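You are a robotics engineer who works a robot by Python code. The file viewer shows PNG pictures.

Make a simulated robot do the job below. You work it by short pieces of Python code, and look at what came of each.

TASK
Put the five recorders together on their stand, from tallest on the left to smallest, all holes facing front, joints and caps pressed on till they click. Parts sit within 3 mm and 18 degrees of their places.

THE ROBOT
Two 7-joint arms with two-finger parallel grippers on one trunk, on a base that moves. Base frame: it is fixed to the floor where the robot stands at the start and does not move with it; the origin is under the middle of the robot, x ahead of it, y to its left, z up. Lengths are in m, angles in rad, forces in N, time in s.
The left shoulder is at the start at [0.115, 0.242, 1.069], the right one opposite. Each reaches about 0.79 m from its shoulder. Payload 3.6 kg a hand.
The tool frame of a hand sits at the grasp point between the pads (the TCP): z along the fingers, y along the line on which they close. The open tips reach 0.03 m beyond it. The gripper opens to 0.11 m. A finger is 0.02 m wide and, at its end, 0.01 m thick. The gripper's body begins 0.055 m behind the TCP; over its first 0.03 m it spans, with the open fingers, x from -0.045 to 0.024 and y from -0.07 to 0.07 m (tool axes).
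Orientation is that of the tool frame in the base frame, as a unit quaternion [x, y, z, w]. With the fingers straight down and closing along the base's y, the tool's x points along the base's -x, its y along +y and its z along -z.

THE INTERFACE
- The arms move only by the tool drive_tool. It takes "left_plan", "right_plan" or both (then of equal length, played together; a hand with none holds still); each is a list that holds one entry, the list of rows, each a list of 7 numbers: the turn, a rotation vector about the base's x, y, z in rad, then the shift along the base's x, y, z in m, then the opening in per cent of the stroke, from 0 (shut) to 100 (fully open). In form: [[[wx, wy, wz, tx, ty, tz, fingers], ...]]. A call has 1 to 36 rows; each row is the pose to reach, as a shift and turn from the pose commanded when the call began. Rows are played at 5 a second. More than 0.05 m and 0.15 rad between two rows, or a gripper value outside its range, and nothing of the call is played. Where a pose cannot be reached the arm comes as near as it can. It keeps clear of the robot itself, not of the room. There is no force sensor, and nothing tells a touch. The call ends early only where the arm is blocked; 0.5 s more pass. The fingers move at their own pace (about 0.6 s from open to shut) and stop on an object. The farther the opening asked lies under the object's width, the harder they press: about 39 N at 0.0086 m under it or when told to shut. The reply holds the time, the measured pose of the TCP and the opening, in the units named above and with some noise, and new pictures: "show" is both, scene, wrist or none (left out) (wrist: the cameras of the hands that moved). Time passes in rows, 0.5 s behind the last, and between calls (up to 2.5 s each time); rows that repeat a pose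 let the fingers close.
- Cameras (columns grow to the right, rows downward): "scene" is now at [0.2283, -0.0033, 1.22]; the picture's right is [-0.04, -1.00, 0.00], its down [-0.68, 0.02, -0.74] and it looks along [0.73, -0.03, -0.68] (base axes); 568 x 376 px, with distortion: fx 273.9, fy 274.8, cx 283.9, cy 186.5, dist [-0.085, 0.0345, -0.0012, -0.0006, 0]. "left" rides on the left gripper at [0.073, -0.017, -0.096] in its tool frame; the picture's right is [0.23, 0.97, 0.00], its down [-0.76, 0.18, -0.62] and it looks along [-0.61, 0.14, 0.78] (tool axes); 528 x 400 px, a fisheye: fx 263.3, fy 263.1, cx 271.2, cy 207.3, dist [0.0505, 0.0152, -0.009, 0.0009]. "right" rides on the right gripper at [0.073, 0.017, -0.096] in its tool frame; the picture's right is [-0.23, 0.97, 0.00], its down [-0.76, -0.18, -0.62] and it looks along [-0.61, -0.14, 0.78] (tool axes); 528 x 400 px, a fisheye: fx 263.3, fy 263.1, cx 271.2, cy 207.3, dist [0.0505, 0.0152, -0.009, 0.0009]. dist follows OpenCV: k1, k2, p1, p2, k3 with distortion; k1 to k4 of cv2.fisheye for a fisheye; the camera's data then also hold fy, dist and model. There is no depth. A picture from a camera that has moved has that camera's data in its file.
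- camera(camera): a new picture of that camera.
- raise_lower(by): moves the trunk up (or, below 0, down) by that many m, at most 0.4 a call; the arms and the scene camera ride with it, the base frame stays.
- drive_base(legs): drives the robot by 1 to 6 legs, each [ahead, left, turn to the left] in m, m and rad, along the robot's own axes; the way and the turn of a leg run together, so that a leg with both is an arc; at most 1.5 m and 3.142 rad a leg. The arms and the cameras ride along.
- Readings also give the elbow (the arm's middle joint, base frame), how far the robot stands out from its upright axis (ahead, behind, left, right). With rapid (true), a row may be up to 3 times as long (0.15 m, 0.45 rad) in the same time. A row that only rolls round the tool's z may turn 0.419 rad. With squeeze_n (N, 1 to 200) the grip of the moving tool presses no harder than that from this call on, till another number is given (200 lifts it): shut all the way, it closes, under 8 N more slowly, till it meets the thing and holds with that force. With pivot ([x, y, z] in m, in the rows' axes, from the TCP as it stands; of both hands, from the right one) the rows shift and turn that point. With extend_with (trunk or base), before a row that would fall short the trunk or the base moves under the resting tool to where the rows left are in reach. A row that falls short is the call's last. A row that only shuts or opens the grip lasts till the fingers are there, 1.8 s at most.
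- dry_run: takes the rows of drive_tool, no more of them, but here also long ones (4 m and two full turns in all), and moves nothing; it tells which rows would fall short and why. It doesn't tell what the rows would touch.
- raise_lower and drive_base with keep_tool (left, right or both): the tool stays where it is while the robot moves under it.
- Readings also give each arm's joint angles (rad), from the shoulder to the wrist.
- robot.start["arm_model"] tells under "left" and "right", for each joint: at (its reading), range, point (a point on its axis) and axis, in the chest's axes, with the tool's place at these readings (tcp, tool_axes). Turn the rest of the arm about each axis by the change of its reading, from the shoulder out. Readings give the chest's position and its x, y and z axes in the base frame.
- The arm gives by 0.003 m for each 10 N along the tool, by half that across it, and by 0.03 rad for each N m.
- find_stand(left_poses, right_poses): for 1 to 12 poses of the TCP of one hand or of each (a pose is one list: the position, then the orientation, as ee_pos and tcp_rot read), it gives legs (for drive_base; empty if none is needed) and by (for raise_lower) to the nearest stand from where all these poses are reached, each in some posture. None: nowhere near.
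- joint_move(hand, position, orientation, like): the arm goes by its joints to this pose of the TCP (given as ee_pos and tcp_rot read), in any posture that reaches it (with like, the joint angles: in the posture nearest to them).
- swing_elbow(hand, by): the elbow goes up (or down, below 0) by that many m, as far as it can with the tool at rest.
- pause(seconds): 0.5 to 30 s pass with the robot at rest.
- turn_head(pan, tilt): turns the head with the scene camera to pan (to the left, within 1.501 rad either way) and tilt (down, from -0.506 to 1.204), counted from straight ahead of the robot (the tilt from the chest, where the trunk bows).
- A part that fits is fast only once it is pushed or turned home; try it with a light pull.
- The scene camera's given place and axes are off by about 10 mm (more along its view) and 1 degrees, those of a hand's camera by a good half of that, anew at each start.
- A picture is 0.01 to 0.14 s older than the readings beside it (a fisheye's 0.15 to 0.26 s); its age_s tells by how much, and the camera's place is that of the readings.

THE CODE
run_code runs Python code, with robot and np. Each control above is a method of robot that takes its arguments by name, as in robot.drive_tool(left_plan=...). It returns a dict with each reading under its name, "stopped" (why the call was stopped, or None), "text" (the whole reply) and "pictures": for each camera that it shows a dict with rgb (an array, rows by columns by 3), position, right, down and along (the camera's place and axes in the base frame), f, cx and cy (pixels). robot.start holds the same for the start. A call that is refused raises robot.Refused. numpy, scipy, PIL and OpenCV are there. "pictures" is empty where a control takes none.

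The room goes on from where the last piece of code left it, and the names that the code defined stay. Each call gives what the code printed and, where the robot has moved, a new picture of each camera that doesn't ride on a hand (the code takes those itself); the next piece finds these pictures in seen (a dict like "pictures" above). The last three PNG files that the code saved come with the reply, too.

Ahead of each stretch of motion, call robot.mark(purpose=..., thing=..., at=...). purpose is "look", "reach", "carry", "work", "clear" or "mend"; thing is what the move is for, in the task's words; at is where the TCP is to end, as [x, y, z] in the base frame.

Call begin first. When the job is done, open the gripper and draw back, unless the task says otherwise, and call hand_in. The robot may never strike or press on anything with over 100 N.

Request:
begin()

```text
The code runs in /workdir/runs/start0.
time_s: 0.0
left_ee_pos: [0.4613, 0.2551, 1.0715]
left_tcp_rot: [0.0, 1.0, 0.0, -0.001]
left_width: 0.1102
left_joint angles: [2.407, 0.935, -1.642, 1.904, 2.857, -2.292, 1.85]
left_elbow: [0.2912, 0.4718, 1.1788]
right_ee_pos: [0.3965, -0.4625, 1.0081]
right_tcp_rot: [0.0, 1.0, 0.0, 0.0]
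right_width: 0.1101
right_joint angles: [1.927, -0.258, 1.223, 1.981, 0.438, 2.388, 0.468]
right_elbow: [0.4218, -0.1885, 1.1045]
trunk travel left (down, up): [-0.188, 0.575]
robot x, y, heading: [-0.0019, -0.0015, 0.001]
stands out: [0.516, 0.27, 0.542, 0.532]
chest position: [0.0964, 0.0006, 1.0746]
chest axes: [[0.9638, 0.0, -0.2666], [0.0, 1.0, 0.0], [0.2666, 0.0, 0.9638]]
head pan, tilt: [-0.037, 0.744]
at 0 s; pictures: scene
```

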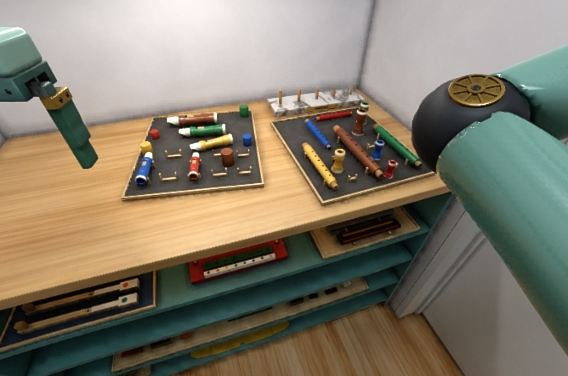

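```python
import json, cv2
from PIL import Image
print({k:(v if k!='pictures' else list(v.keys())) for k,v in robot.start.items()})
r=robot.camera(camera='scene')
print(r['text'])
p=r['pictures']['scene']
print({k:v for k,v in p.items() if k!='rgb'})
Image.fromarray(p['rgb']).crop((100,70,470,230)).resize((1480,640),Image.LANCZOS).save('s.png')
for c in ['left','right']:
    r=robot.camera(camera=c)
    p=r['pictures'][c]
    print({k:v for k,v in p.items() if k!='rgb'})
    Image.fromarray(p['rgb']).resize((1056,800),Image.LANCZOS).save(c+'.png')
```

```text
{'stopped': None, 'text': 'time_s: 0.0\nleft_ee_pos: [0.4613, 0.2551, 1.0715]\nleft_tcp_rot: [0.0, 1.0, 0.0, -0.001]\nleft_width: 0.1102\nleft_joint angles: [2.407, 0.935, -1.642, 1.904, 2.857, -2.292, 1.85]\nleft_elbow: [0.2912, 0.4718, 1.1788]\nright_ee_pos: [0.3965, -0.4625, 1.0081]\nright_tcp_rot: [0.0, 1.0, 0.0, 0.0]\nright_width: 0.1101\nright_joint angles: [1.927, -0.258, 1.223, 1.981, 0.438, 2.388, 0.468]\nright_elbow: [0.4218, -0.1885, 1.1045]\ntrunk travel left (down, up): [-0.188, 0.575]\nrobot x, y, heading: [-0.0019, -0.0015, 0.001]\nstands out: [0.516, 0.27, 0.542, 0.532]\nchest position: [0.0964, 0.0006, 1.0746]\nchest axes: [[0.9638, 0.0, -0.2666], [0.0, 1.0, 0.0], [0.2666, 0.0, 0.9638]]\nhead pan, tilt: [-0.037, 0.744]', 'time_s': 0.0, 'left_ee_pos': [0.4613, 0.2551, 1.0715], 'left_tcp_rot': [0.0, 1.0, 0.0, -0.001], 'left_width': 0.1102, 'left_joint angles': [2.407, 0.935, -1.642, 1.904, 2.857, -2.292, 1.85], 'left_elbow': [0.2912, 0.4718, 1.1788], 'right_ee_pos': [0.3965, -0.4625, 1.0081], 'right_tcp_rot': [0.0, 1.0, 0.0, 0.0], 'right_width': 0.1101, 'right_joint angles': [1.927, -0.258, 1.223, 1.981, 0.438, 2.388, 0.468], 'right_elbow': [0.4218, -0.1885, 1.1045], 'trunk travel left (down, up)': [-0.188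, 0.575], 'robot x, y, heading': [-0.0019, -0.0015, 0.001], 'stands out': [0.516, 0.27, 0.542, 0.532], 'chest position': [0.0964, 0.0006, 1.0746], 'chest axes': [[0.9638, 0.0, -0.2666], [0.0, 1.0, 0.0], [0.2666, 0.0, 0.9638]], 'head pan, tilt': [-0.037, 0.744], 'pictures': ['scene', 'right', 'left'], 'arm_model': {'left': {'at': [2.40733, 0.9348, -1.64305, 1.90415, 2.85623, -2.29127, 1.84918], 'range': [[-1.15192, 2.96706], [-0.40143, 2.56563], [-2.56563, 2.56563], [0.03491, 2.51327], [-2.86234, 2.86234], [-2.86234, 2.86234], [-3.00197, 3.00197]], 'point': [[0.0192, 0.1736, 0.0001], [0.0192, 0.2417, 0.0001], [0.0565, 0.317, 0.0414], [0.1605, 0.4754, 0.1538], [0.2166, 0.4161, 0.2055], [0.3005, 0.2549, 0.2786], [0.3152, 0.2549, 0.2256]], 'axis': [[0.0, -1.0, 0.0], [-0.7428, 0.0, 0.6696], [-0.3977, -0.8045, -0.4412], [0.7019, 0.0429, -0.7109], [-0.4282, 0.823, -0.3731], [-0.9362, 0.238, 0.2588], [-0.2678, 0.0003, 0.9635]], 'slides': [False, False, False, False, False, False, False], 'tcp': [0.3514, 0.2548, 0.0955], 'tool_axes': [[-0.9635, -0.0002, -0.2678], [-0.0001, 1.0, -0.0004], [0.2678, -0.0003, -0.9635]]}, 'right': {'at': [1.92667, -0.25848, 1.22313, 1.98095, 0.43738, 2.38744, 0.4681], 'range': [[-1.15192, 2.96706], [-0.40143, 2.56563], [-2.56563, 2.56563], [0.03491, 2.51327], [-2.86234, 2.86234], [-2.86234, 2.86234], [-3.00197, 3.00197]], 'point': [[0.0192, -0.1737, 0.0001], [0.0192, -0.2417, 0.0001], [0.104, -0.2178, 0.0317], [0.305, -0.1885, 0.1171], [0.3062, -0.2784, 0.1525], [0.2545, -0.4616, 0.1986], [0.2692, -0.4617, 0.1456]], 'axis': [[0.0, -1.0, 0.0], [0.349, 0.0, -0.9371], [0.906, 0.2557, 0.3374], [0.4097, -0.3294, -0.8506], [-0.2637, -0.9355, 0.2352], [0.5098, -0.7732, -0.3772], [0.2669, -0.0008, -0.9637]], 'slides': [False, False, False, False, False, False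, False], 'tcp': [0.3053, -0.4618, 0.0155], 'tool_axes': [[-0.9637, 0.0001, -0.2669], [0.0003, 1.0, -0.0007], [0.2669, -0.0008, -0.9637]]}}}
taken
{'position': array([ 0.2283, -0.0033,  1.22  ]), 'right': array([-3.610e-02, -9.993e-01,  1.000e-04]), 'down': array([-0.6774,  0.0244, -0.7353]), 'along': array([ 0.7348, -0.0266, -0.6778]), 'f': 273.9, 'cx': 283.9, 'cy': 186.5, 'fy': 274.8, 'dist': array([-0.085 ,  0.0345, -0.0012, -0.0006,  0.    ]), 'model': 'radial', 'age_s': 0.022}
{'position': array([0.3889, 0.2374, 1.1669]), 'right': array([-2.271e-01,  9.739e-01,  7.000e-04]), 'down': array([0.7614, 0.1772, 0.6236]), 'along': array([ 0.6072,  0.1422, -0.7818]), 'f': 263.3, 'cx': 271.2, 'cy': 207.3, 'fy': 263.1, 'dist': array([ 0.0505,  0.0152, -0.009 ,  0.0009]), 'model': 'fisheye', 'age_s': 0.219}
{'position': array([ 0.3233, -0.4443,  1.1047]), 'right': array([ 0.2269,  0.9739, -0.001 ]), 'down': array([ 0.7621, -0.1768,  0.6229]), 'along': array([ 0.6064, -0.1421, -0.7823]), 'f': 263.3, 'cx': 271.2, 'cy': 207.3, 'fy': 263.1, 'dist': array([ 0.0505,  0.0152, -0.009 ,  0.0009]), 'model': 'fisheye', 'age_s': 0.206}
at 0 s; pictures: s.png, left.png, right.png
```

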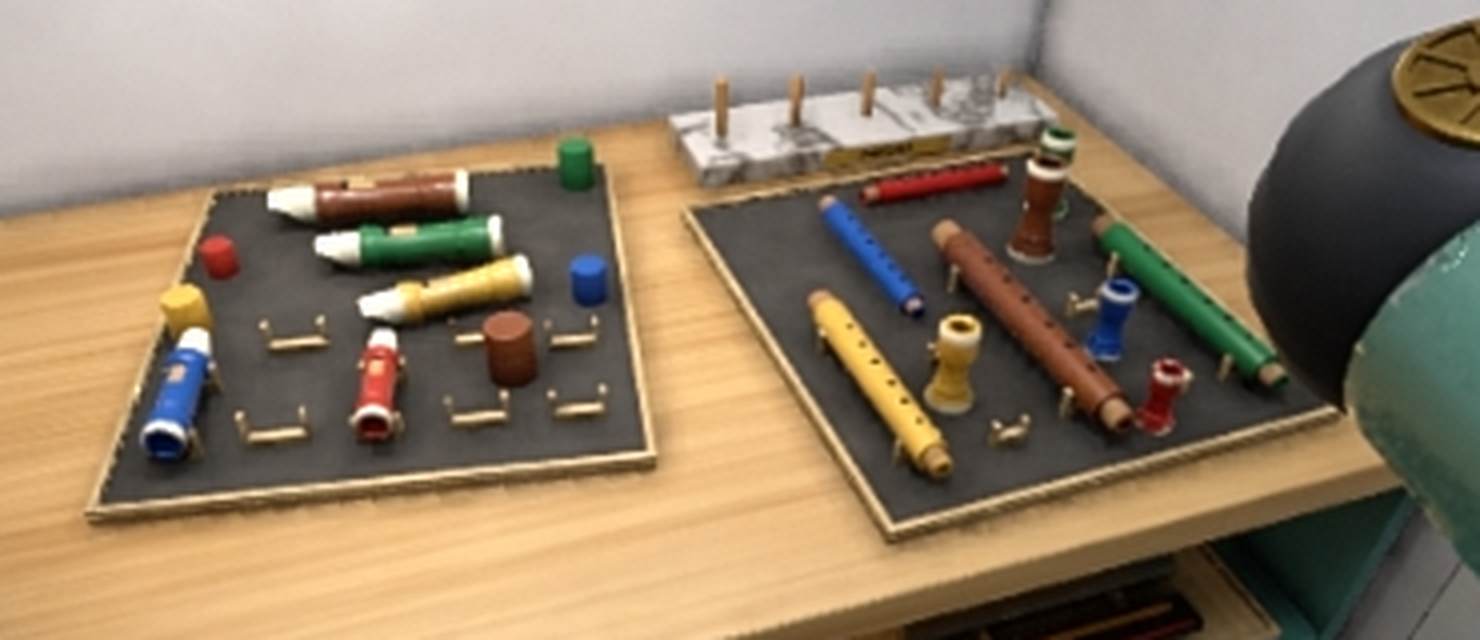

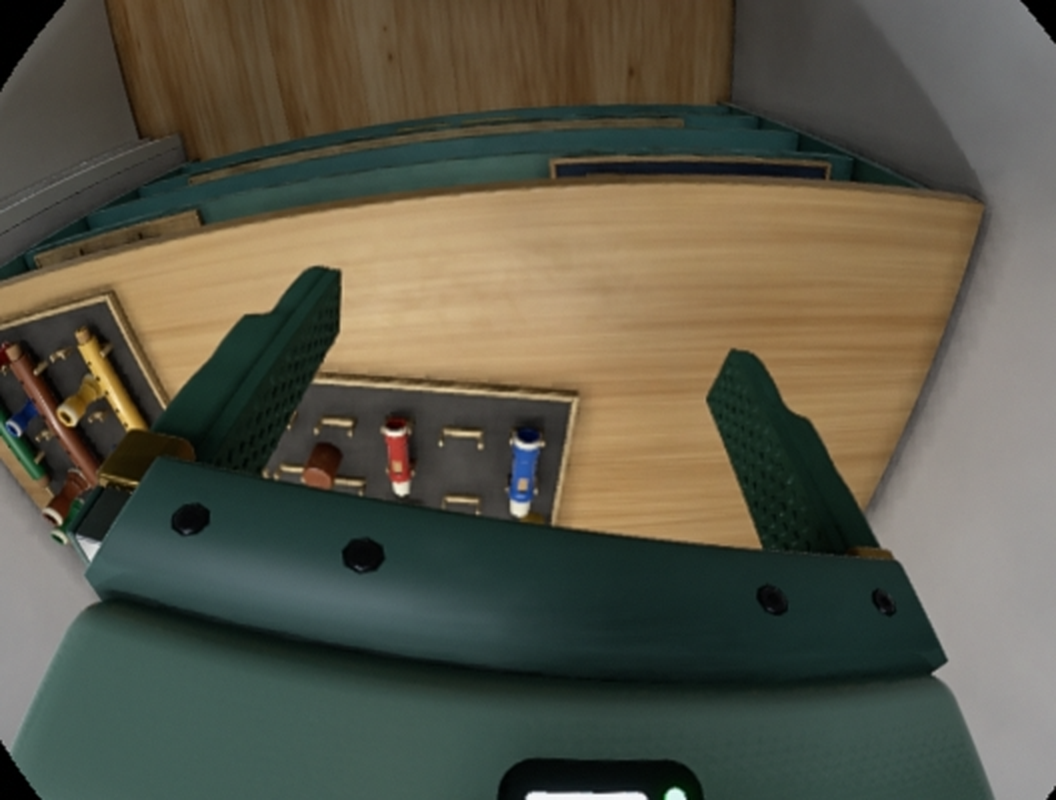

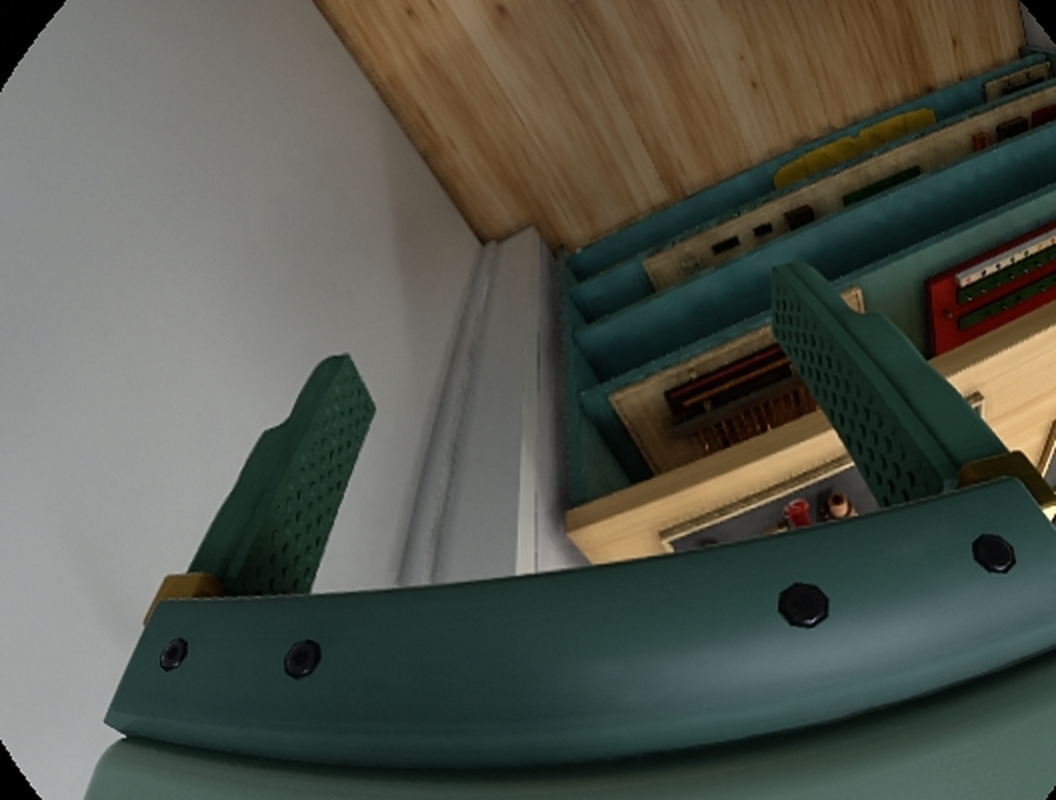

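```python
from scipy.spatial.transform import Rotation as Rot
from scipy.optimize import least_squares
import pickle, os, time
np.set_printoptions(precision=4,suppress=True,linewidth=160)
def avgpic(c,n=8):
    ims=[];ps=[];rs=[]
    for i in range(n):
        r=robot.camera(camera=c);p=r['pictures'][c];ims.append(p['rgb'].astype(np.float32));ps.append(p);rs.append(r)
    q=dict(ps[-1]);q['rgb']=np.mean(ims,0)
    for k in ['position','right','down','along']:
        q[k]=np.mean([x[k] for x in ps],0)
    q['cam']=c
    for h in ['left','right']:
        if h+'_ee_pos' in rs[0]:
            q[h+'_pos']=np.mean([x[h+'_ee_pos'] for x in rs],0)
            q[h+'_rot']=Rot.from_quat([x[h+'_tcp_rot'] for x in rs]).mean()
    q['std']=np.std(ims,0).mean()
    q['keys']=list(rs[0].keys())
    return q
def camR(p):
    M=np.array([p['right'],p['down'],p['along']]).T
    u,s,vt=np.linalg.svd(M);return u@vt
def Kof(p): return np.array([[p['f'],0,p['cx']],[0,p['fy'],p['cy']],[0,0,1.]])
def cray(p,uv):
    uv=np.array(uv,float).reshape(-1,1,2)
    if p['model']=='fisheye':
        x=(uv[:,0,0]-p['cx'])/p['f'];y=(uv[:,0,1]-p['cy'])/p['fy'];td=np.hypot(x,y)+1e-12;k=p['dist'];t=td.copy()
        for i in range(12):
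            t2=t*t;t=t-(t*(1+k[0]*t2+k[1]*t2**2+k[2]*t2**3+k[3]*t2**4)-td)/(1+3*k[0]*t2+5*k[1]*t2**2+7*k[2]*t2**3+9*k[3]*t2**4)
        return np.c_[np.sin(t)*x/td,np.sin(t)*y/td,np.cos(t)]
    n=cv2.undistortPointsIter(uv,Kof(p),np.array(p['dist']),None,None,(3,50,1e-10)).reshape(-1,2)
    d=np.c_[n,np.ones(len(n))];return d/np.linalg.norm(d,axis=1)[:,None]
def cproj(p,Xc):
    Xc=np.atleast_2d(Xc);k=p['dist']
    if p['model']=='fisheye':
        r=np.hypot(Xc[:,0],Xc[:,1])+1e-12;t=np.arctan2(r,Xc[:,2]);t2=t*t
        td=t*(1+k[0]*t2+k[1]*t2**2+k[2]*t2**3+k[3]*t2**4)
        return np.c_[p['f']*td*Xc[:,0]/r+p['cx'],p['fy']*td*Xc[:,1]/r+p['cy']]
    x=Xc[:,0]/Xc[:,2];y=Xc[:,1]/Xc[:,2];r2=x*x+y*y;g=1+k[0]*r2+k[1]*r2**2+k[4]*r2**3
    xd=x*g+2*k[2]*x*y+k[3]*(r2+2*x*x);yd=y*g+k[2]*(r2+2*y*y)+2*k[3]*x*y
    return np.c_[p['f']*xd+p['cx'],p['fy']*yd+p['cy']]
CAL={'scene':np.zeros(6),'left':np.zeros(6),'right':np.zeros(6)}
def pose(p,cal=None):
    c=CAL[p['cam']] if cal is None else cal
    R=camR(p);return np.array(p['position'])+R@c[:3],R@Rot.from_rotvec(c[3:]).as_matrix()
def proj(p,X,cal=None):
    o,R=pose(p,cal);return cproj(p,(np.atleast_2d(X)-o)@R)
def ray(p,uv,cal=None):
    o,R=pose(p,cal);return o,cray(p,uv)@R.T
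def onz(p,uv,z):
    o,d=ray(p,uv);return o+d*((z-o[2])/d[:,2])[:,None]
def tri(obs):
    A=np.zeros((3,3));b=np.zeros(3)
    for p,uv in obs:
        o,d=ray(p,uv);d=d[0];M=np.eye(3)-np.outer(d,d);A+=M;b+=M@o
    X=np.linalg.solve(A,b);return X,[np.round(proj(p,X)[0]-uv,1) for p,uv in obs]
from PIL import ImageDraw
def crop(p,box,s,name,pts=None,lines=None,gamma=1.0,grid=10):
    x0,y0,x1,y1=box
    im=np.clip(p['rgb']/255.,0,1)**gamma*255
    M=np.array([[s,0,-x0*s],[0,s,-y0*s]],float)
    out=cv2.warpAffine(im.astype(np.float32),M,(int((x1-x0)*s),int((y1-y0)*s)),flags=cv2.INTER_CUBIC)
    I=Image.fromarray(np.clip(out,0,255).astype(np.uint8));D=ImageDraw.Draw(I)
    if grid:
        for x in range(int(np.ceil(x0/grid))*grid,int(x1),grid):
            D.line([((x-x0)*s,0),((x-x0)*s,8)],fill=(255,255,0));D.text(((x-x0)*s+2,8),str(x),fill=(255,0,255))
        for y in range(int(np.ceil(y0/grid))*grid,int(y1),grid):
            D.line([(0,(y-y0)*s),(8,(y-y0)*s)],fill=(255,255,0));D.text((10,(y-y0)*s-5),str(y),fill=(255,0,255))
    if pts is not None:
        for u,v in pts:
            u=(u-x0)*s;v=(v-y0)*s;D.line([(u-4,v),(u+4,v)],fill=(0,255,255));D.line([(u,v-4),(u,v+4)],fill=(0,255,255))
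    if lines is not None:
        for L in lines:
            D.line([((u-x0)*s,(v-y0)*s) for u,v in L],fill=(0,255,255))
    if name: I.save(name)
    return I
S0=avgpic('scene',12);L0=avgpic('left',12);R0=avgpic('right',12)
print(S0['std'],L0['std'],S0['keys'])
crop(S0,(110,90,280,210),8,'a.png');crop(S0,(260,75,440,210),8,'b.png');crop(L0,(0,130,310,290),5,'c.png',gamma=0.8)
```

```text
0.81654435 5.0527744 ['stopped', 'text', 'taken', 'pictures']
at 0 s; pictures: a.png, b.png, c.png
```

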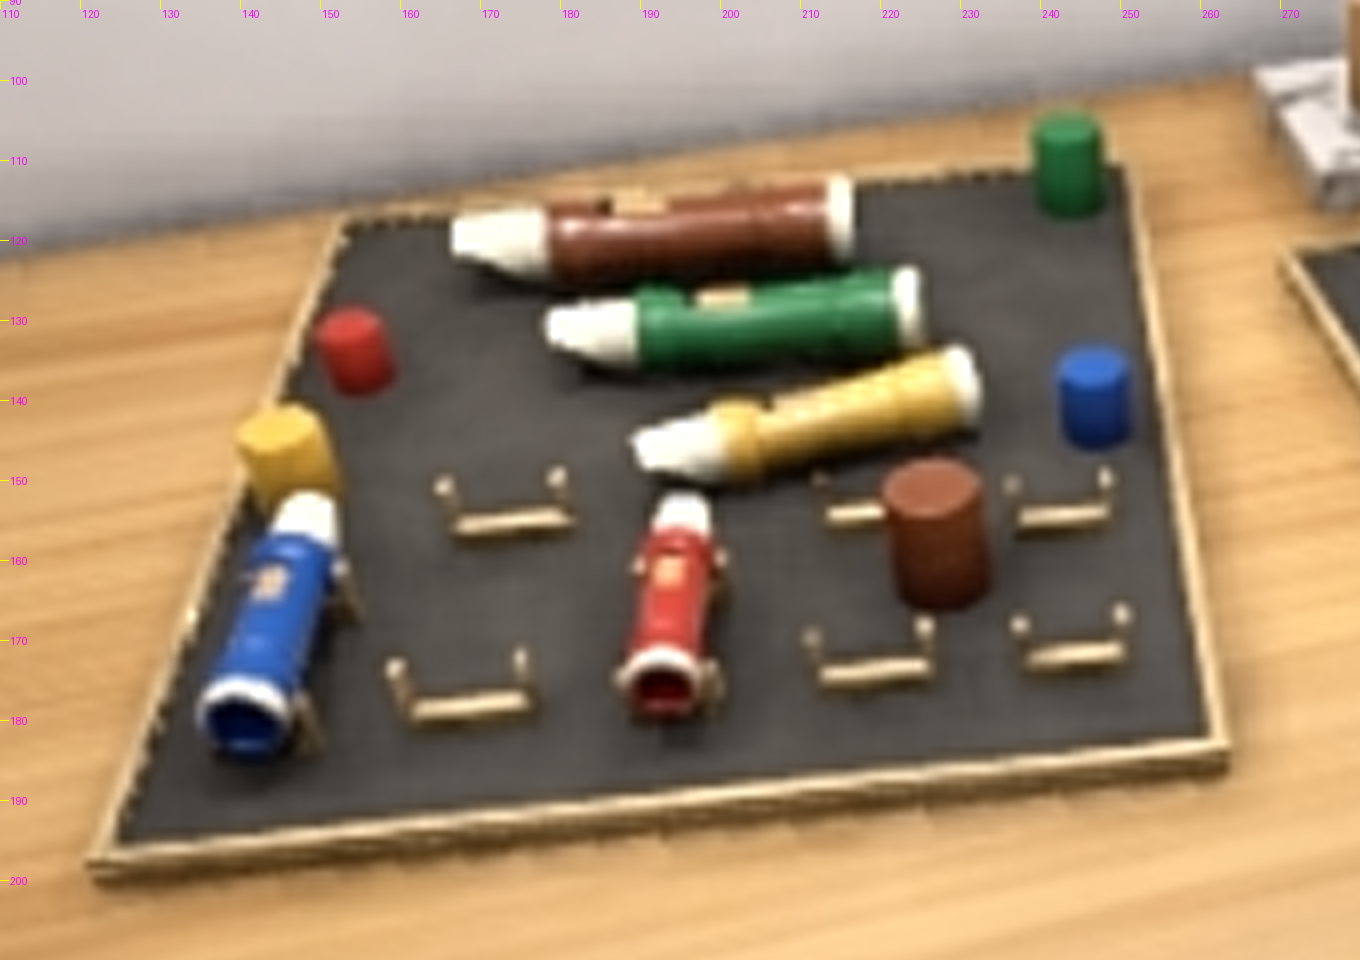

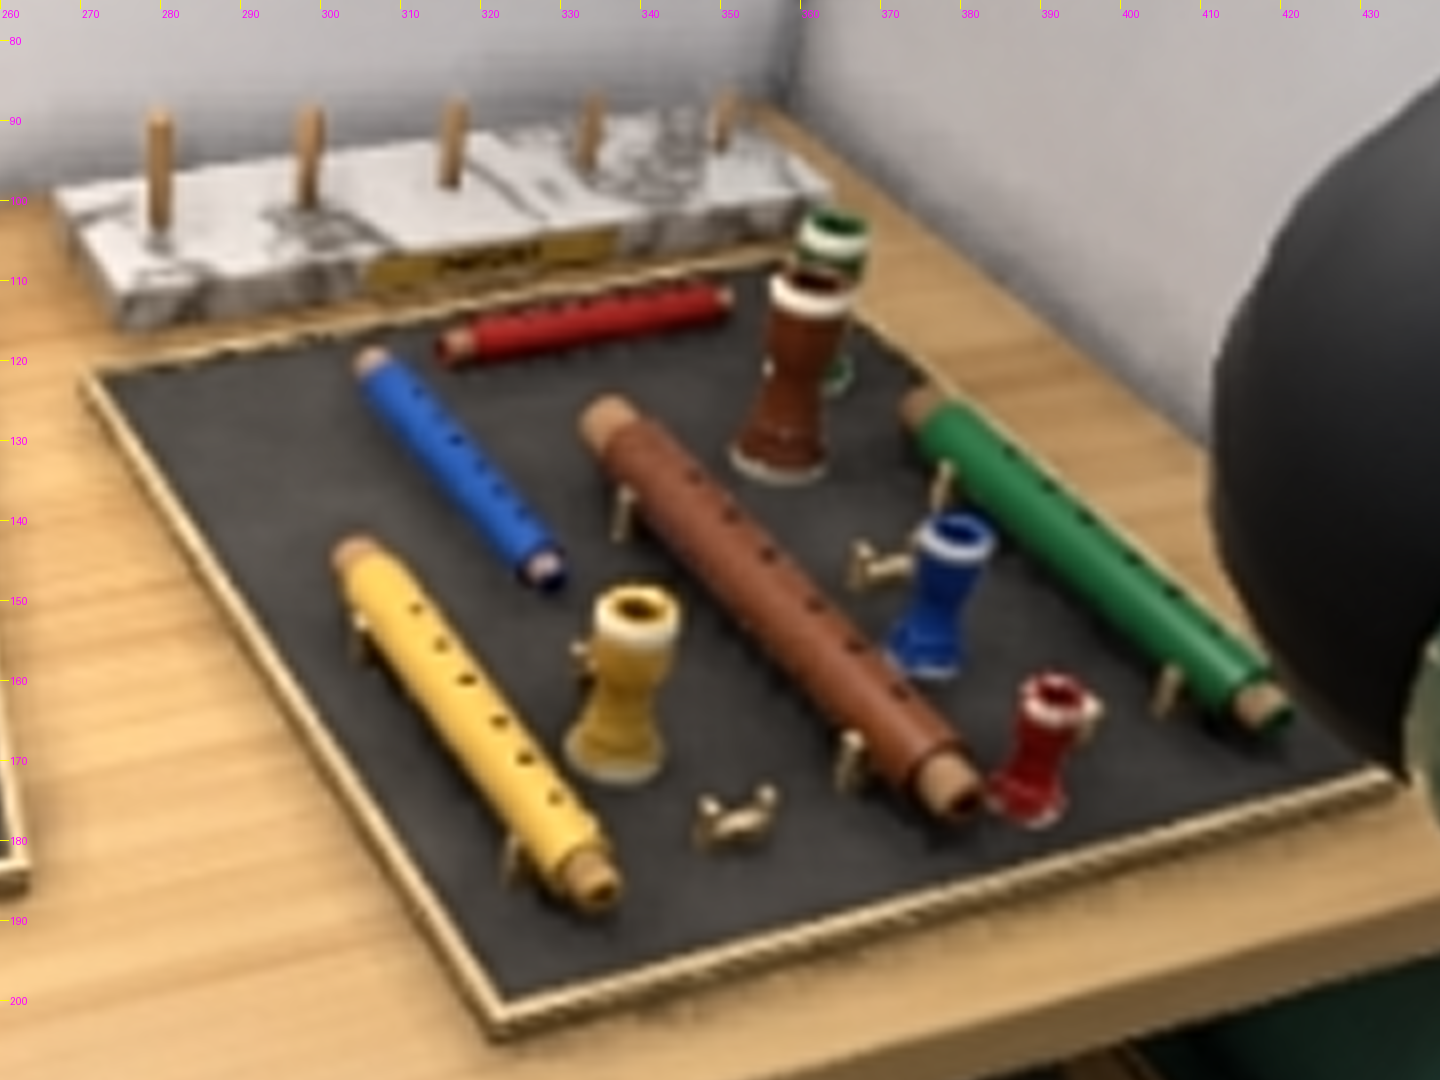

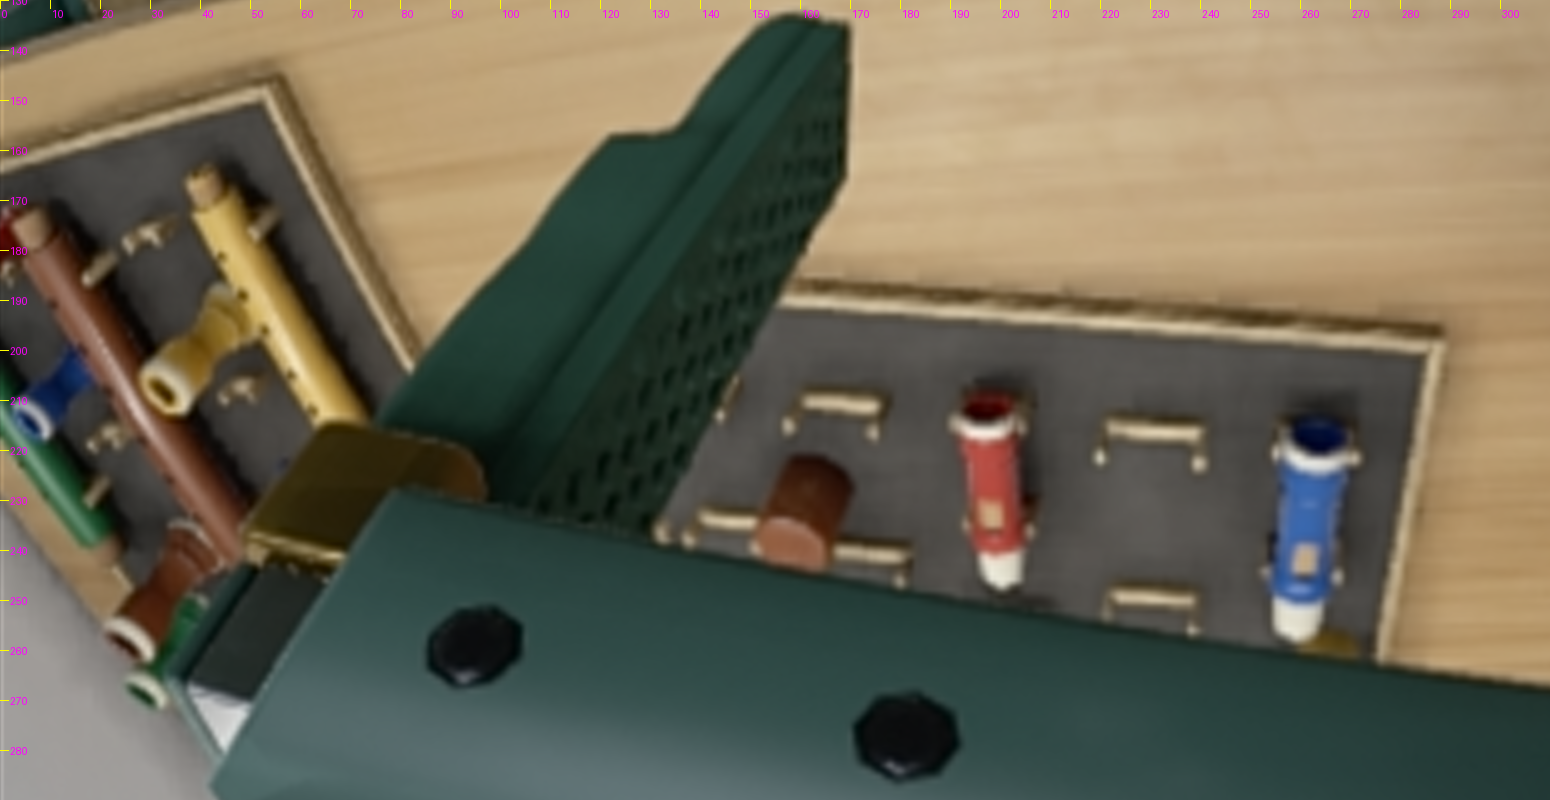

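```python
for nm,a,b in [('Ltray FL',(122,197.3),(287,199)),('Rtray FL',(322.3,202.5),(54,147.8)),('yfoot top',(339.5,151),(33,208)),('brcap top',(226.5,150.7),(158.8,238.8)),('red head',(192.8,175.5),(197.7,212)),('blue head',(140.5,180),(263.5,217.5)),('brfoot',(361.5,110),(25.5,257.5)),('grfoot',(364.3,103),(29,268.5)),('blfoot',(379.3,141.5),(6,214))]:
    print(nm,*tri([(S0,a),(L0,b)]))
crop(R0,(260,150,528,300),5,'c.png',gamma=0.8)
crop(S0,(0,0,568,376),2.5,'a.png',grid=20)
```

```text
Ltray FL [0.6325 0.32   0.826 ] [array([-0.3,  0.5]), array([-0.5,  0.6])]
Rtray FL [ 0.6149 -0.0962  0.8181] [array([ 0.2, -0.6]), array([ 0.4, -0.7])]
yfoot top [ 0.722  -0.1448  0.8689] [array([ 0.1, -0.6]), array([ 0.3, -0.6])]
brcap top [0.756  0.1119 0.8488] [array([-0.1,  0.6]), array([-0.3,  0.8])]
red head [0.6865 0.1796 0.8346] [array([-0.2,  0.6]), array([-0.4,  0.7])]
blue head [0.6696 0.2889 0.8392] [array([-0.4,  0.9]), array([-0.7,  1. ])]
brfoot [ 0.8808 -0.2316  0.8852] [array([ 0. , -0.2]), array([ 0.1, -0.2])]
grfoot [ 0.9407 -0.2566  0.8771] [array([ 0.1, -0.6]), array([ 0.2, -0.6])]
blfoot [ 0.7661 -0.25    0.8643] [array([ 0.2, -1. ]), array([ 0.4, -1. ])]
at 0 s; pictures: c.png, a.png
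```

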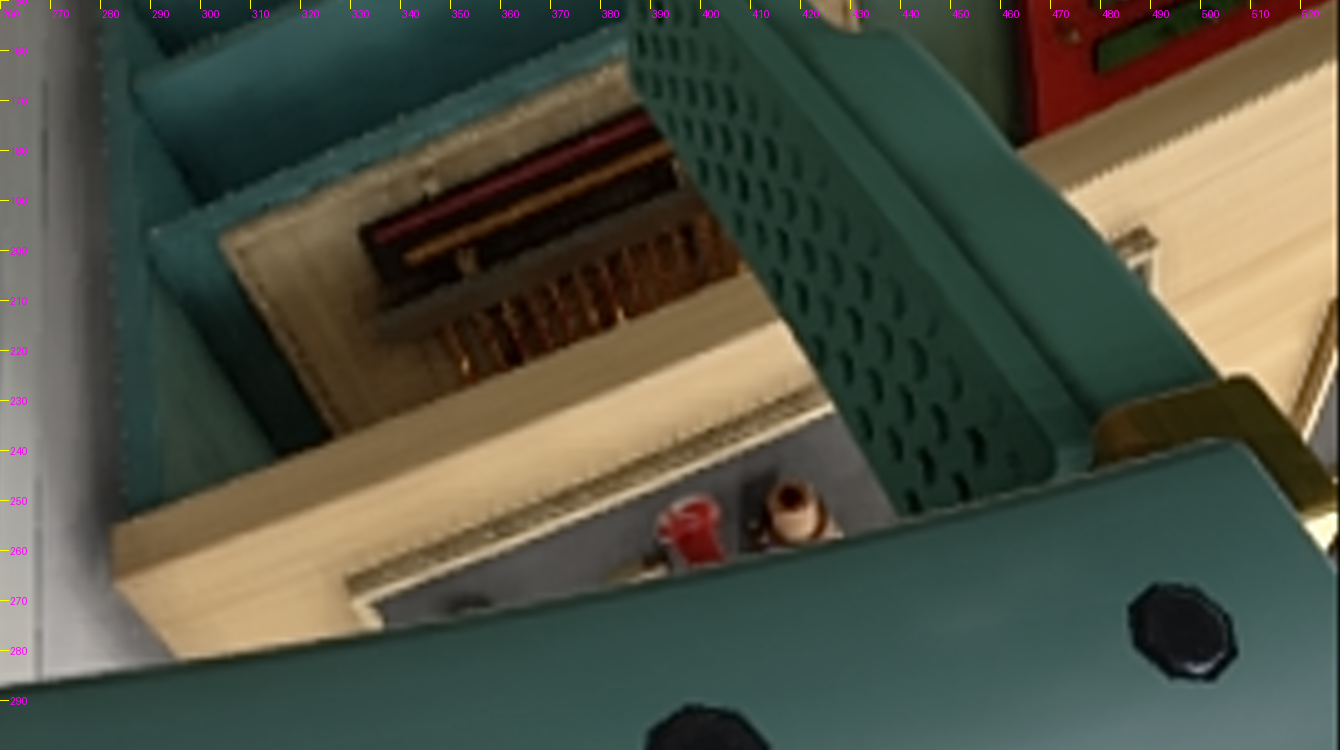

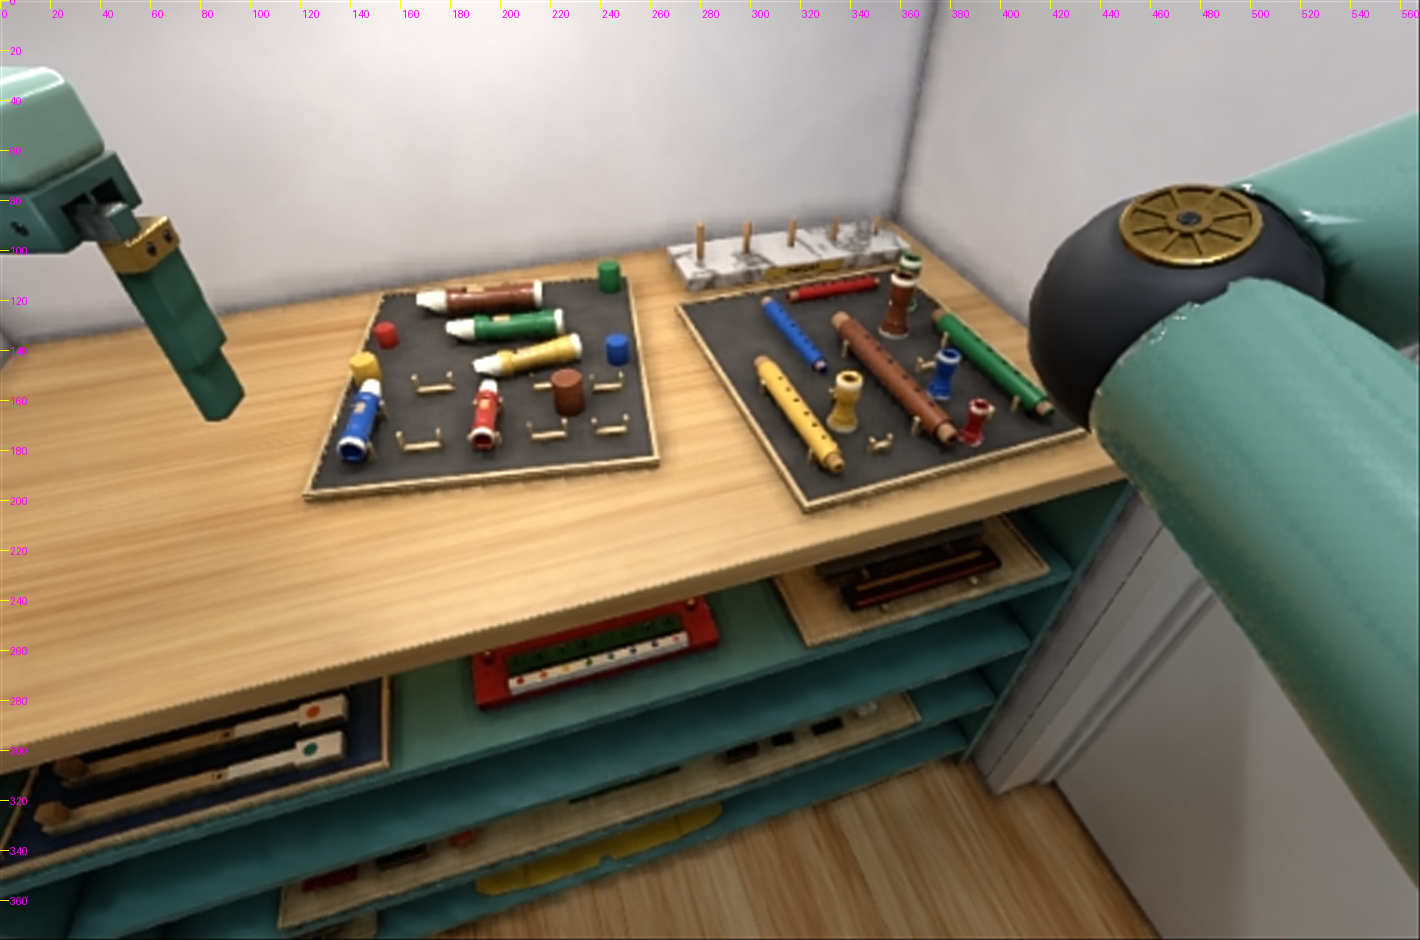

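```python
for nm,a,b in [('Rtray FL',(322.3,202.5),(490,199)),('Rtray FR',(433.5,172),(330.5,269)),('brown end',(380.3,174.5),(418,249))]:
    print(nm,*tri([(S0,a),(R0,b)]))
def topview(p,z,x0,x1,y0,y1,s,name,gr=0.1):
    xs=np.arange(x1,x0,-1/s);ys=np.arange(y1,y0,-1/s)
    X,Y=np.meshgrid(xs,ys,indexing='ij');uv=proj(p,np.c_[X.ravel(),Y.ravel(),np.full(X.size,z)]).reshape(*X.shape,2).astype(np.float32)
    im=cv2.remap(p['rgb'].astype(np.float32),uv[...,0],uv[...,1],cv2.INTER_CUBIC)
    I=Image.fromarray(np.clip(im,0,255).astype(np.uint8));D=ImageDraw.Draw(I)
    for x in np.arange(np.ceil(x0/gr)*gr,x1,gr):
        D.line([(0,(x1-x)*s),(I.size[0],(x1-x)*s)],fill=(0,255,255));D.text((2,(x1-x)*s),'%.2f'%x,fill=(255,0,0))
    for y in np.arange(np.ceil(y0/gr)*gr,y1,gr):
        D.line([((y1-y)*s,0),((y1-y)*s,I.size[1])],fill=(0,255,255));D.text(((y1-y)*s+2,2),'%.2f'%y,fill=(255,0,0))
    I.save(name)
topview(S0,0.815,0.3,1.3,-0.6,0.8,1000,'a.png')
print(onz(S0,[(0,300),(450,188),(358,87),(0,138),(250,99)],0.81))
print(onz(R0,[(283,266),(528,162)],0.81))
print(onz(L0,[(492,102),(435,255),(0,143),(250,92)],0.81))
print('floor',onz(S0,[(386,304),(398,318),(422,312),(466,375),(210,375)],0.0))
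print('floor R',onz(R0,[(242,122),(157,0),(267,113),(280,125),(512,24)],0.0))
print('floor L',onz(L0,[(365,51),(367,0),(69,70),(53,0),(94,80)],0.0))
```

```text
Rtray FL [ 0.6416 -0.1025  0.788 ] [array([0. , 0.1]), array([0. , 0.1])]
Rtray FR [ 0.7657 -0.4222  0.7683] [array([ 0.2, -1.5]), array([-0.1, -1.9])]
brown end [ 0.7177 -0.2525  0.8012] [array([ 0. , -0.4]), array([-0.1, -0.6])]
[[ 0.4245  0.4378  0.81  ]
 [ 0.6539 -0.3943  0.81  ]
 [ 1.2083 -0.3157  0.81  ]
 [ 0.9079  0.7974  0.81  ]
 [ 1.1163  0.0805  0.81  ]]
[[ 0.686  -0.5076  0.81  ]
 [ 0.5544 -0.0589  0.81  ]]
[[ 0.3731  0.6004  0.81  ]
 [ 0.7187  0.7107  0.81  ]
 [ 0.629  -0.2586  0.81  ]
 [ 0.4799  0.2297  0.81  ]]
floor [[ 0.7441 -0.4893  0.    ]
 [ 0.6782 -0.5243  0.    ]
 [ 0.6975 -0.6426  0.    ]
 [ 0.4475 -0.7197  0.    ]
 [ 0.4925  0.2716  0.    ]]
floor R [[ 0.6854 -0.6611  0.    ]
 [ 0.089  -0.8411  0.    ]
 [ 0.6711 -0.545   0.    ]
 [ 0.7381 -0.5024  0.    ]
 [ 0.3848  0.67    0.    ]]
floor L [[ 0.3795  0.6441  0.    ]
 [ 0.1724  0.582   0.    ]
 [ 0.6887 -0.6965  0.    ]
 [ 0.3483 -0.7864  0.    ]
 [ 0.7313 -0.5474  0.    ]]
at 0 s; pictures: a.png
```

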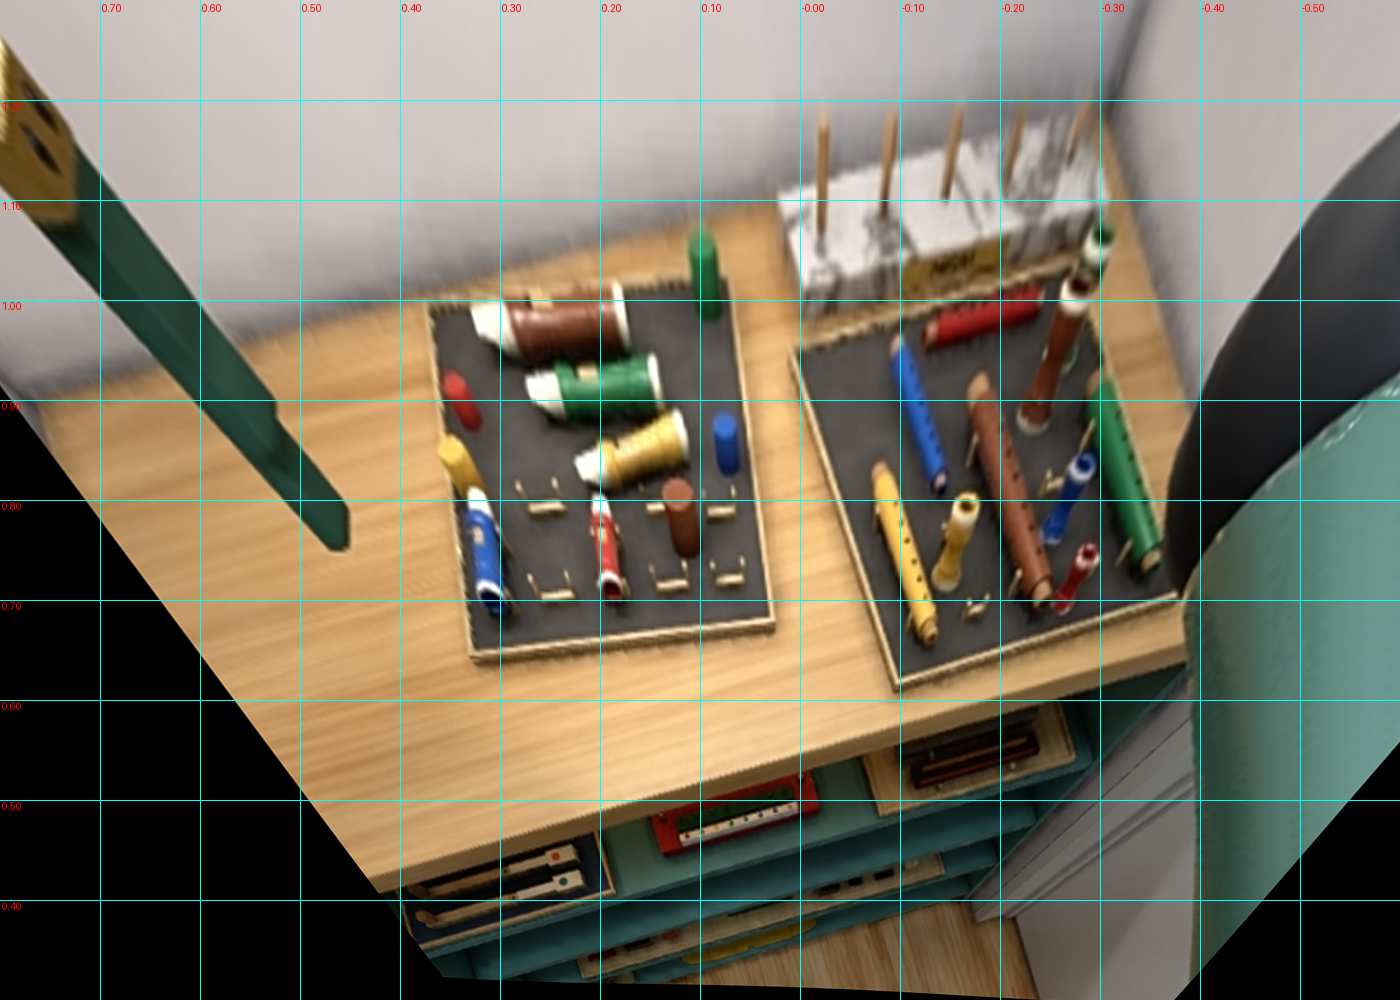

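```python
print(onz(L0,[(u,0) for u in range(60,380,30)],0.0))
print(onz(L0,[(u,0) for u in range(60,380,30)],0.2))
crop(L0,(0,0,528,400),2.5,'a.png',grid=20,gamma=0.7)
TH=0.269
def uv2w(u,v,z=None):
    x=u*np.cos(TH)-v*np.sin(TH);y=u*np.sin(TH)+v*np.cos(TH)
    return np.array([x,y]) if z is None else np.array([x,y,z])
def toolR(yaw,pitch,roll=0):
    # pitch 0: fingers down, pi/2: fingers ahead
    return Rot.from_euler('z',yaw)*Rot.from_euler('y',-pitch)*Rot.from_quat([0,1,0,0])*Rot.from_euler('z',roll)
def P(pos,R): return [float(x) for x in pos]+[float(x) for x in R.as_quat()]
for nm,ps in [('down pegs',[P(uv2w(0.99,v,0.87),toolR(TH,0)) for v in (-0.29,-0.54)]),('45',[P(uv2w(0.99,v,0.87),toolR(TH,0.78)) for v in (-0.29,-0.54)]),('90',[P(uv2w(0.99,v,z),toolR(TH,1.57)) for v in (-0.29,-0.54) for z in (0.92,1.25)])]:
    for h in ['left','right']:
        try:
            r=robot.find_stand(**{h+'_poses':ps});print(nm,h,r['text'])
        except Exception as e: print(nm,h,e)
print([m for m in dir(robot) if not m.startswith('_')])
```

```text
[[ 0.3511 -0.7429  0.    ]
 [ 0.3583 -0.5708  0.    ]
 [ 0.3592 -0.4169  0.    ]
 [ 0.3546 -0.2766  0.    ]
 [ 0.345  -0.1462  0.    ]
 [ 0.3307 -0.0232  0.    ]
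 [ 0.3117  0.0949  0.    ]
 [ 0.2878  0.2098  0.    ]
 [ 0.2587  0.3235  0.    ]
 [ 0.224   0.4378  0.    ]
 [ 0.183   0.5543  0.    ]]
[[ 0.3576 -0.5749  0.2   ]
 [ 0.3636 -0.4323  0.2   ]
 [ 0.3643 -0.3048  0.2   ]
 [ 0.3605 -0.1885  0.2   ]
 [ 0.3526 -0.0805  0.2   ]
 [ 0.3407  0.0215  0.2   ]
 [ 0.3249  0.1193  0.2   ]
 [ 0.3051  0.2146  0.2   ]
 [ 0.2811  0.3088  0.2   ]
 [ 0.2523  0.4034  0.2   ]
 [ 0.2183  0.5     0.2   ]]
down pegs left legs: [[0.375, -0.3, 0.0], [0.0, 0.0, -0.524]]
by: -0.1
down pegs right legs: [[0.375, -0.3, 0.0], [0.0, 0.0, 1.047]]
by: -0.1
45 left legs: [[0.375, -0.375, 0.0]]
by: -0.1
45 right legs: [[0.3, -0.075, 0.0], [0.0, 0.0, 0.262]]
by: -0.1
90 left legs: [[0.375, -0.3, 0.0], [0.0, 0.0, -0.262]]
by: 0.0
90 right legs: [[0.3, -0.075, 0.0], [0.0, 0.0, 0.262]]
by: 0.0
['Refused', 'start']
at 0 s; pictures: scene, a.png
```

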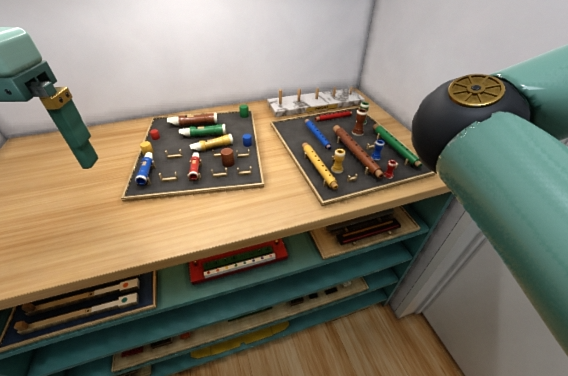

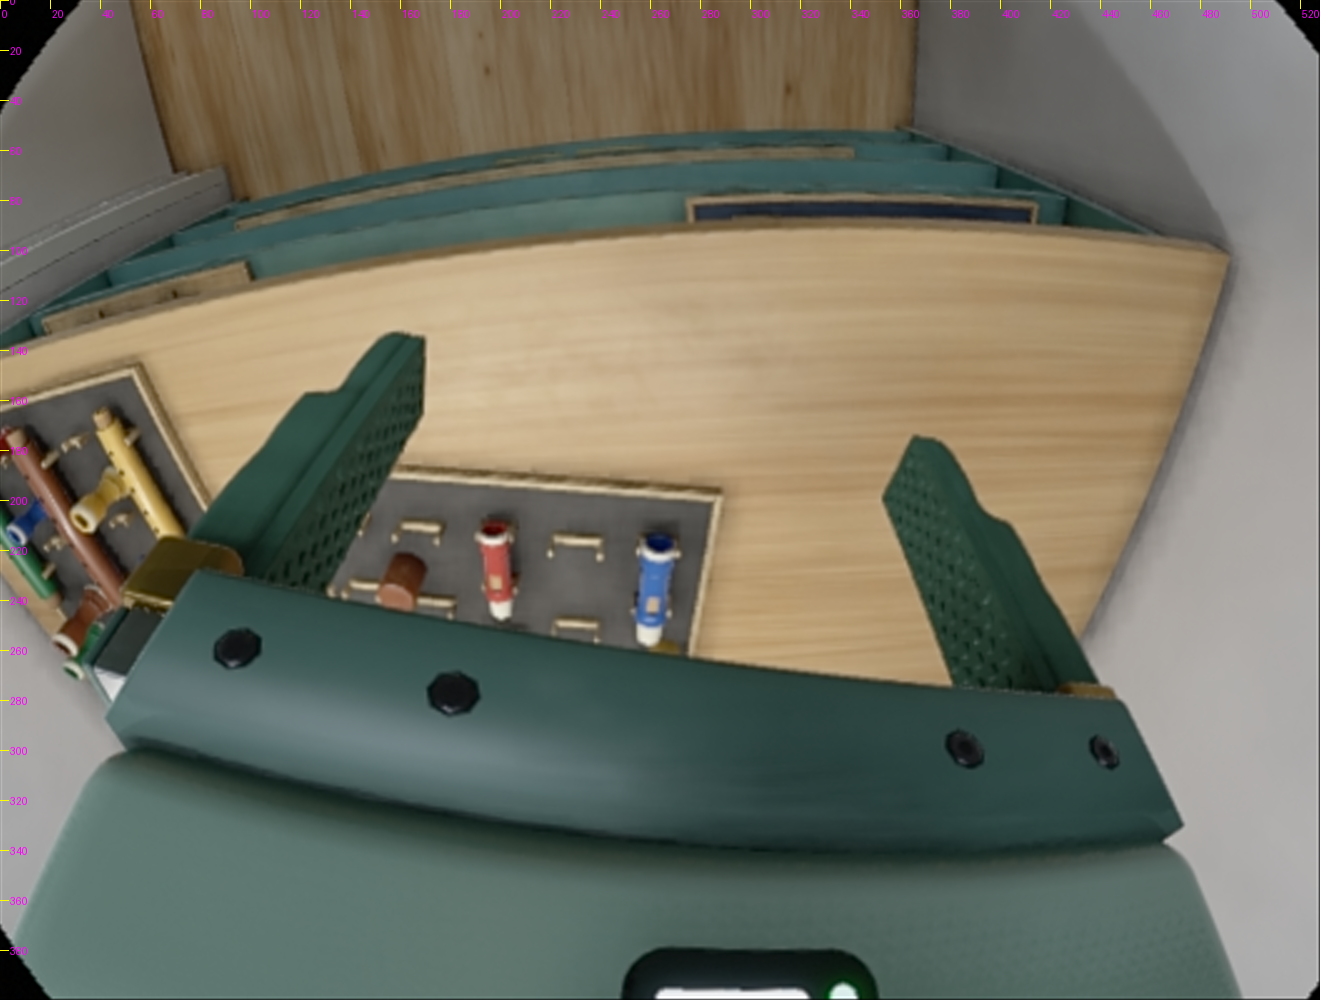

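```python
robot.mark(purpose='look',thing='floor between the base and the shelf',at=[0.4613,0.2551,1.0715])
r=robot.turn_head(pan=0.0,tilt=1.2);print(r['text'])
S1=avgpic('scene',4);print({k:v for k,v in S1.items() if k!='rgb'})
crop(S1,(0,0,568,376),2.5,'a.png',grid=20,gamma=0.8)
topview(S1,0.0,-0.2,0.9,-0.9,0.7,800,'b.png')
```

```text
time_s: 1.3
left_ee_pos: [0.461, 0.2552, 1.072]
left_tcp_rot: [0.0, 1.0, 0.0, -0.001]
left_width: 0.1102
left_joint angles: [2.409, 0.935, -1.644, 1.904, 2.859, -2.293, 1.85]
left_elbow: [0.2912, 0.4718, 1.1788]
right_ee_pos: [0.3964, -0.4624, 1.0084]
right_tcp_rot: [0.0, 1.0, -0.001, 0.0]
right_width: 0.1101
right_joint angles: [1.927, -0.258, 1.223, 1.981, 0.436, 2.388, 0.468]
right_elbow: [0.4218, -0.1885, 1.1045]
trunk travel left (down, up): [-0.188, 0.575]
robot x, y, heading: [-0.0019, -0.0015, 0.001]
stands out: [0.516, 0.27, 0.542, 0.532]
chest position: [0.0964, 0.0006, 1.0746]
chest axes: [[0.9638, 0.0, -0.2666], [0.0, 1.0, 0.0], [0.2666, 0.0, 0.9638]]
head pan, tilt: [0.002, 1.199]
{'position': array([0.1955, 0.0001, 1.1839]), 'right': array([ 0.0013, -1.    ,  0.    ]), 'down': array([-0.9322, -0.0012, -0.362 ]), 'along': array([ 0.362 ,  0.0004, -0.9322]), 'f': 273.9, 'cx': 283.9, 'cy': 186.5, 'fy': 274.8, 'dist': array([-0.085 ,  0.0345, -0.0012, -0.0006,  0.    ]), 'model': 'radial', 'age_s': 0.024, 'cam': 'scene', 'std': np.float32(0.6917538), 'keys': ['stopped', 'text', 'taken', 'pictures']}
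at 1 s; pictures: scene, a.png, b.png
```

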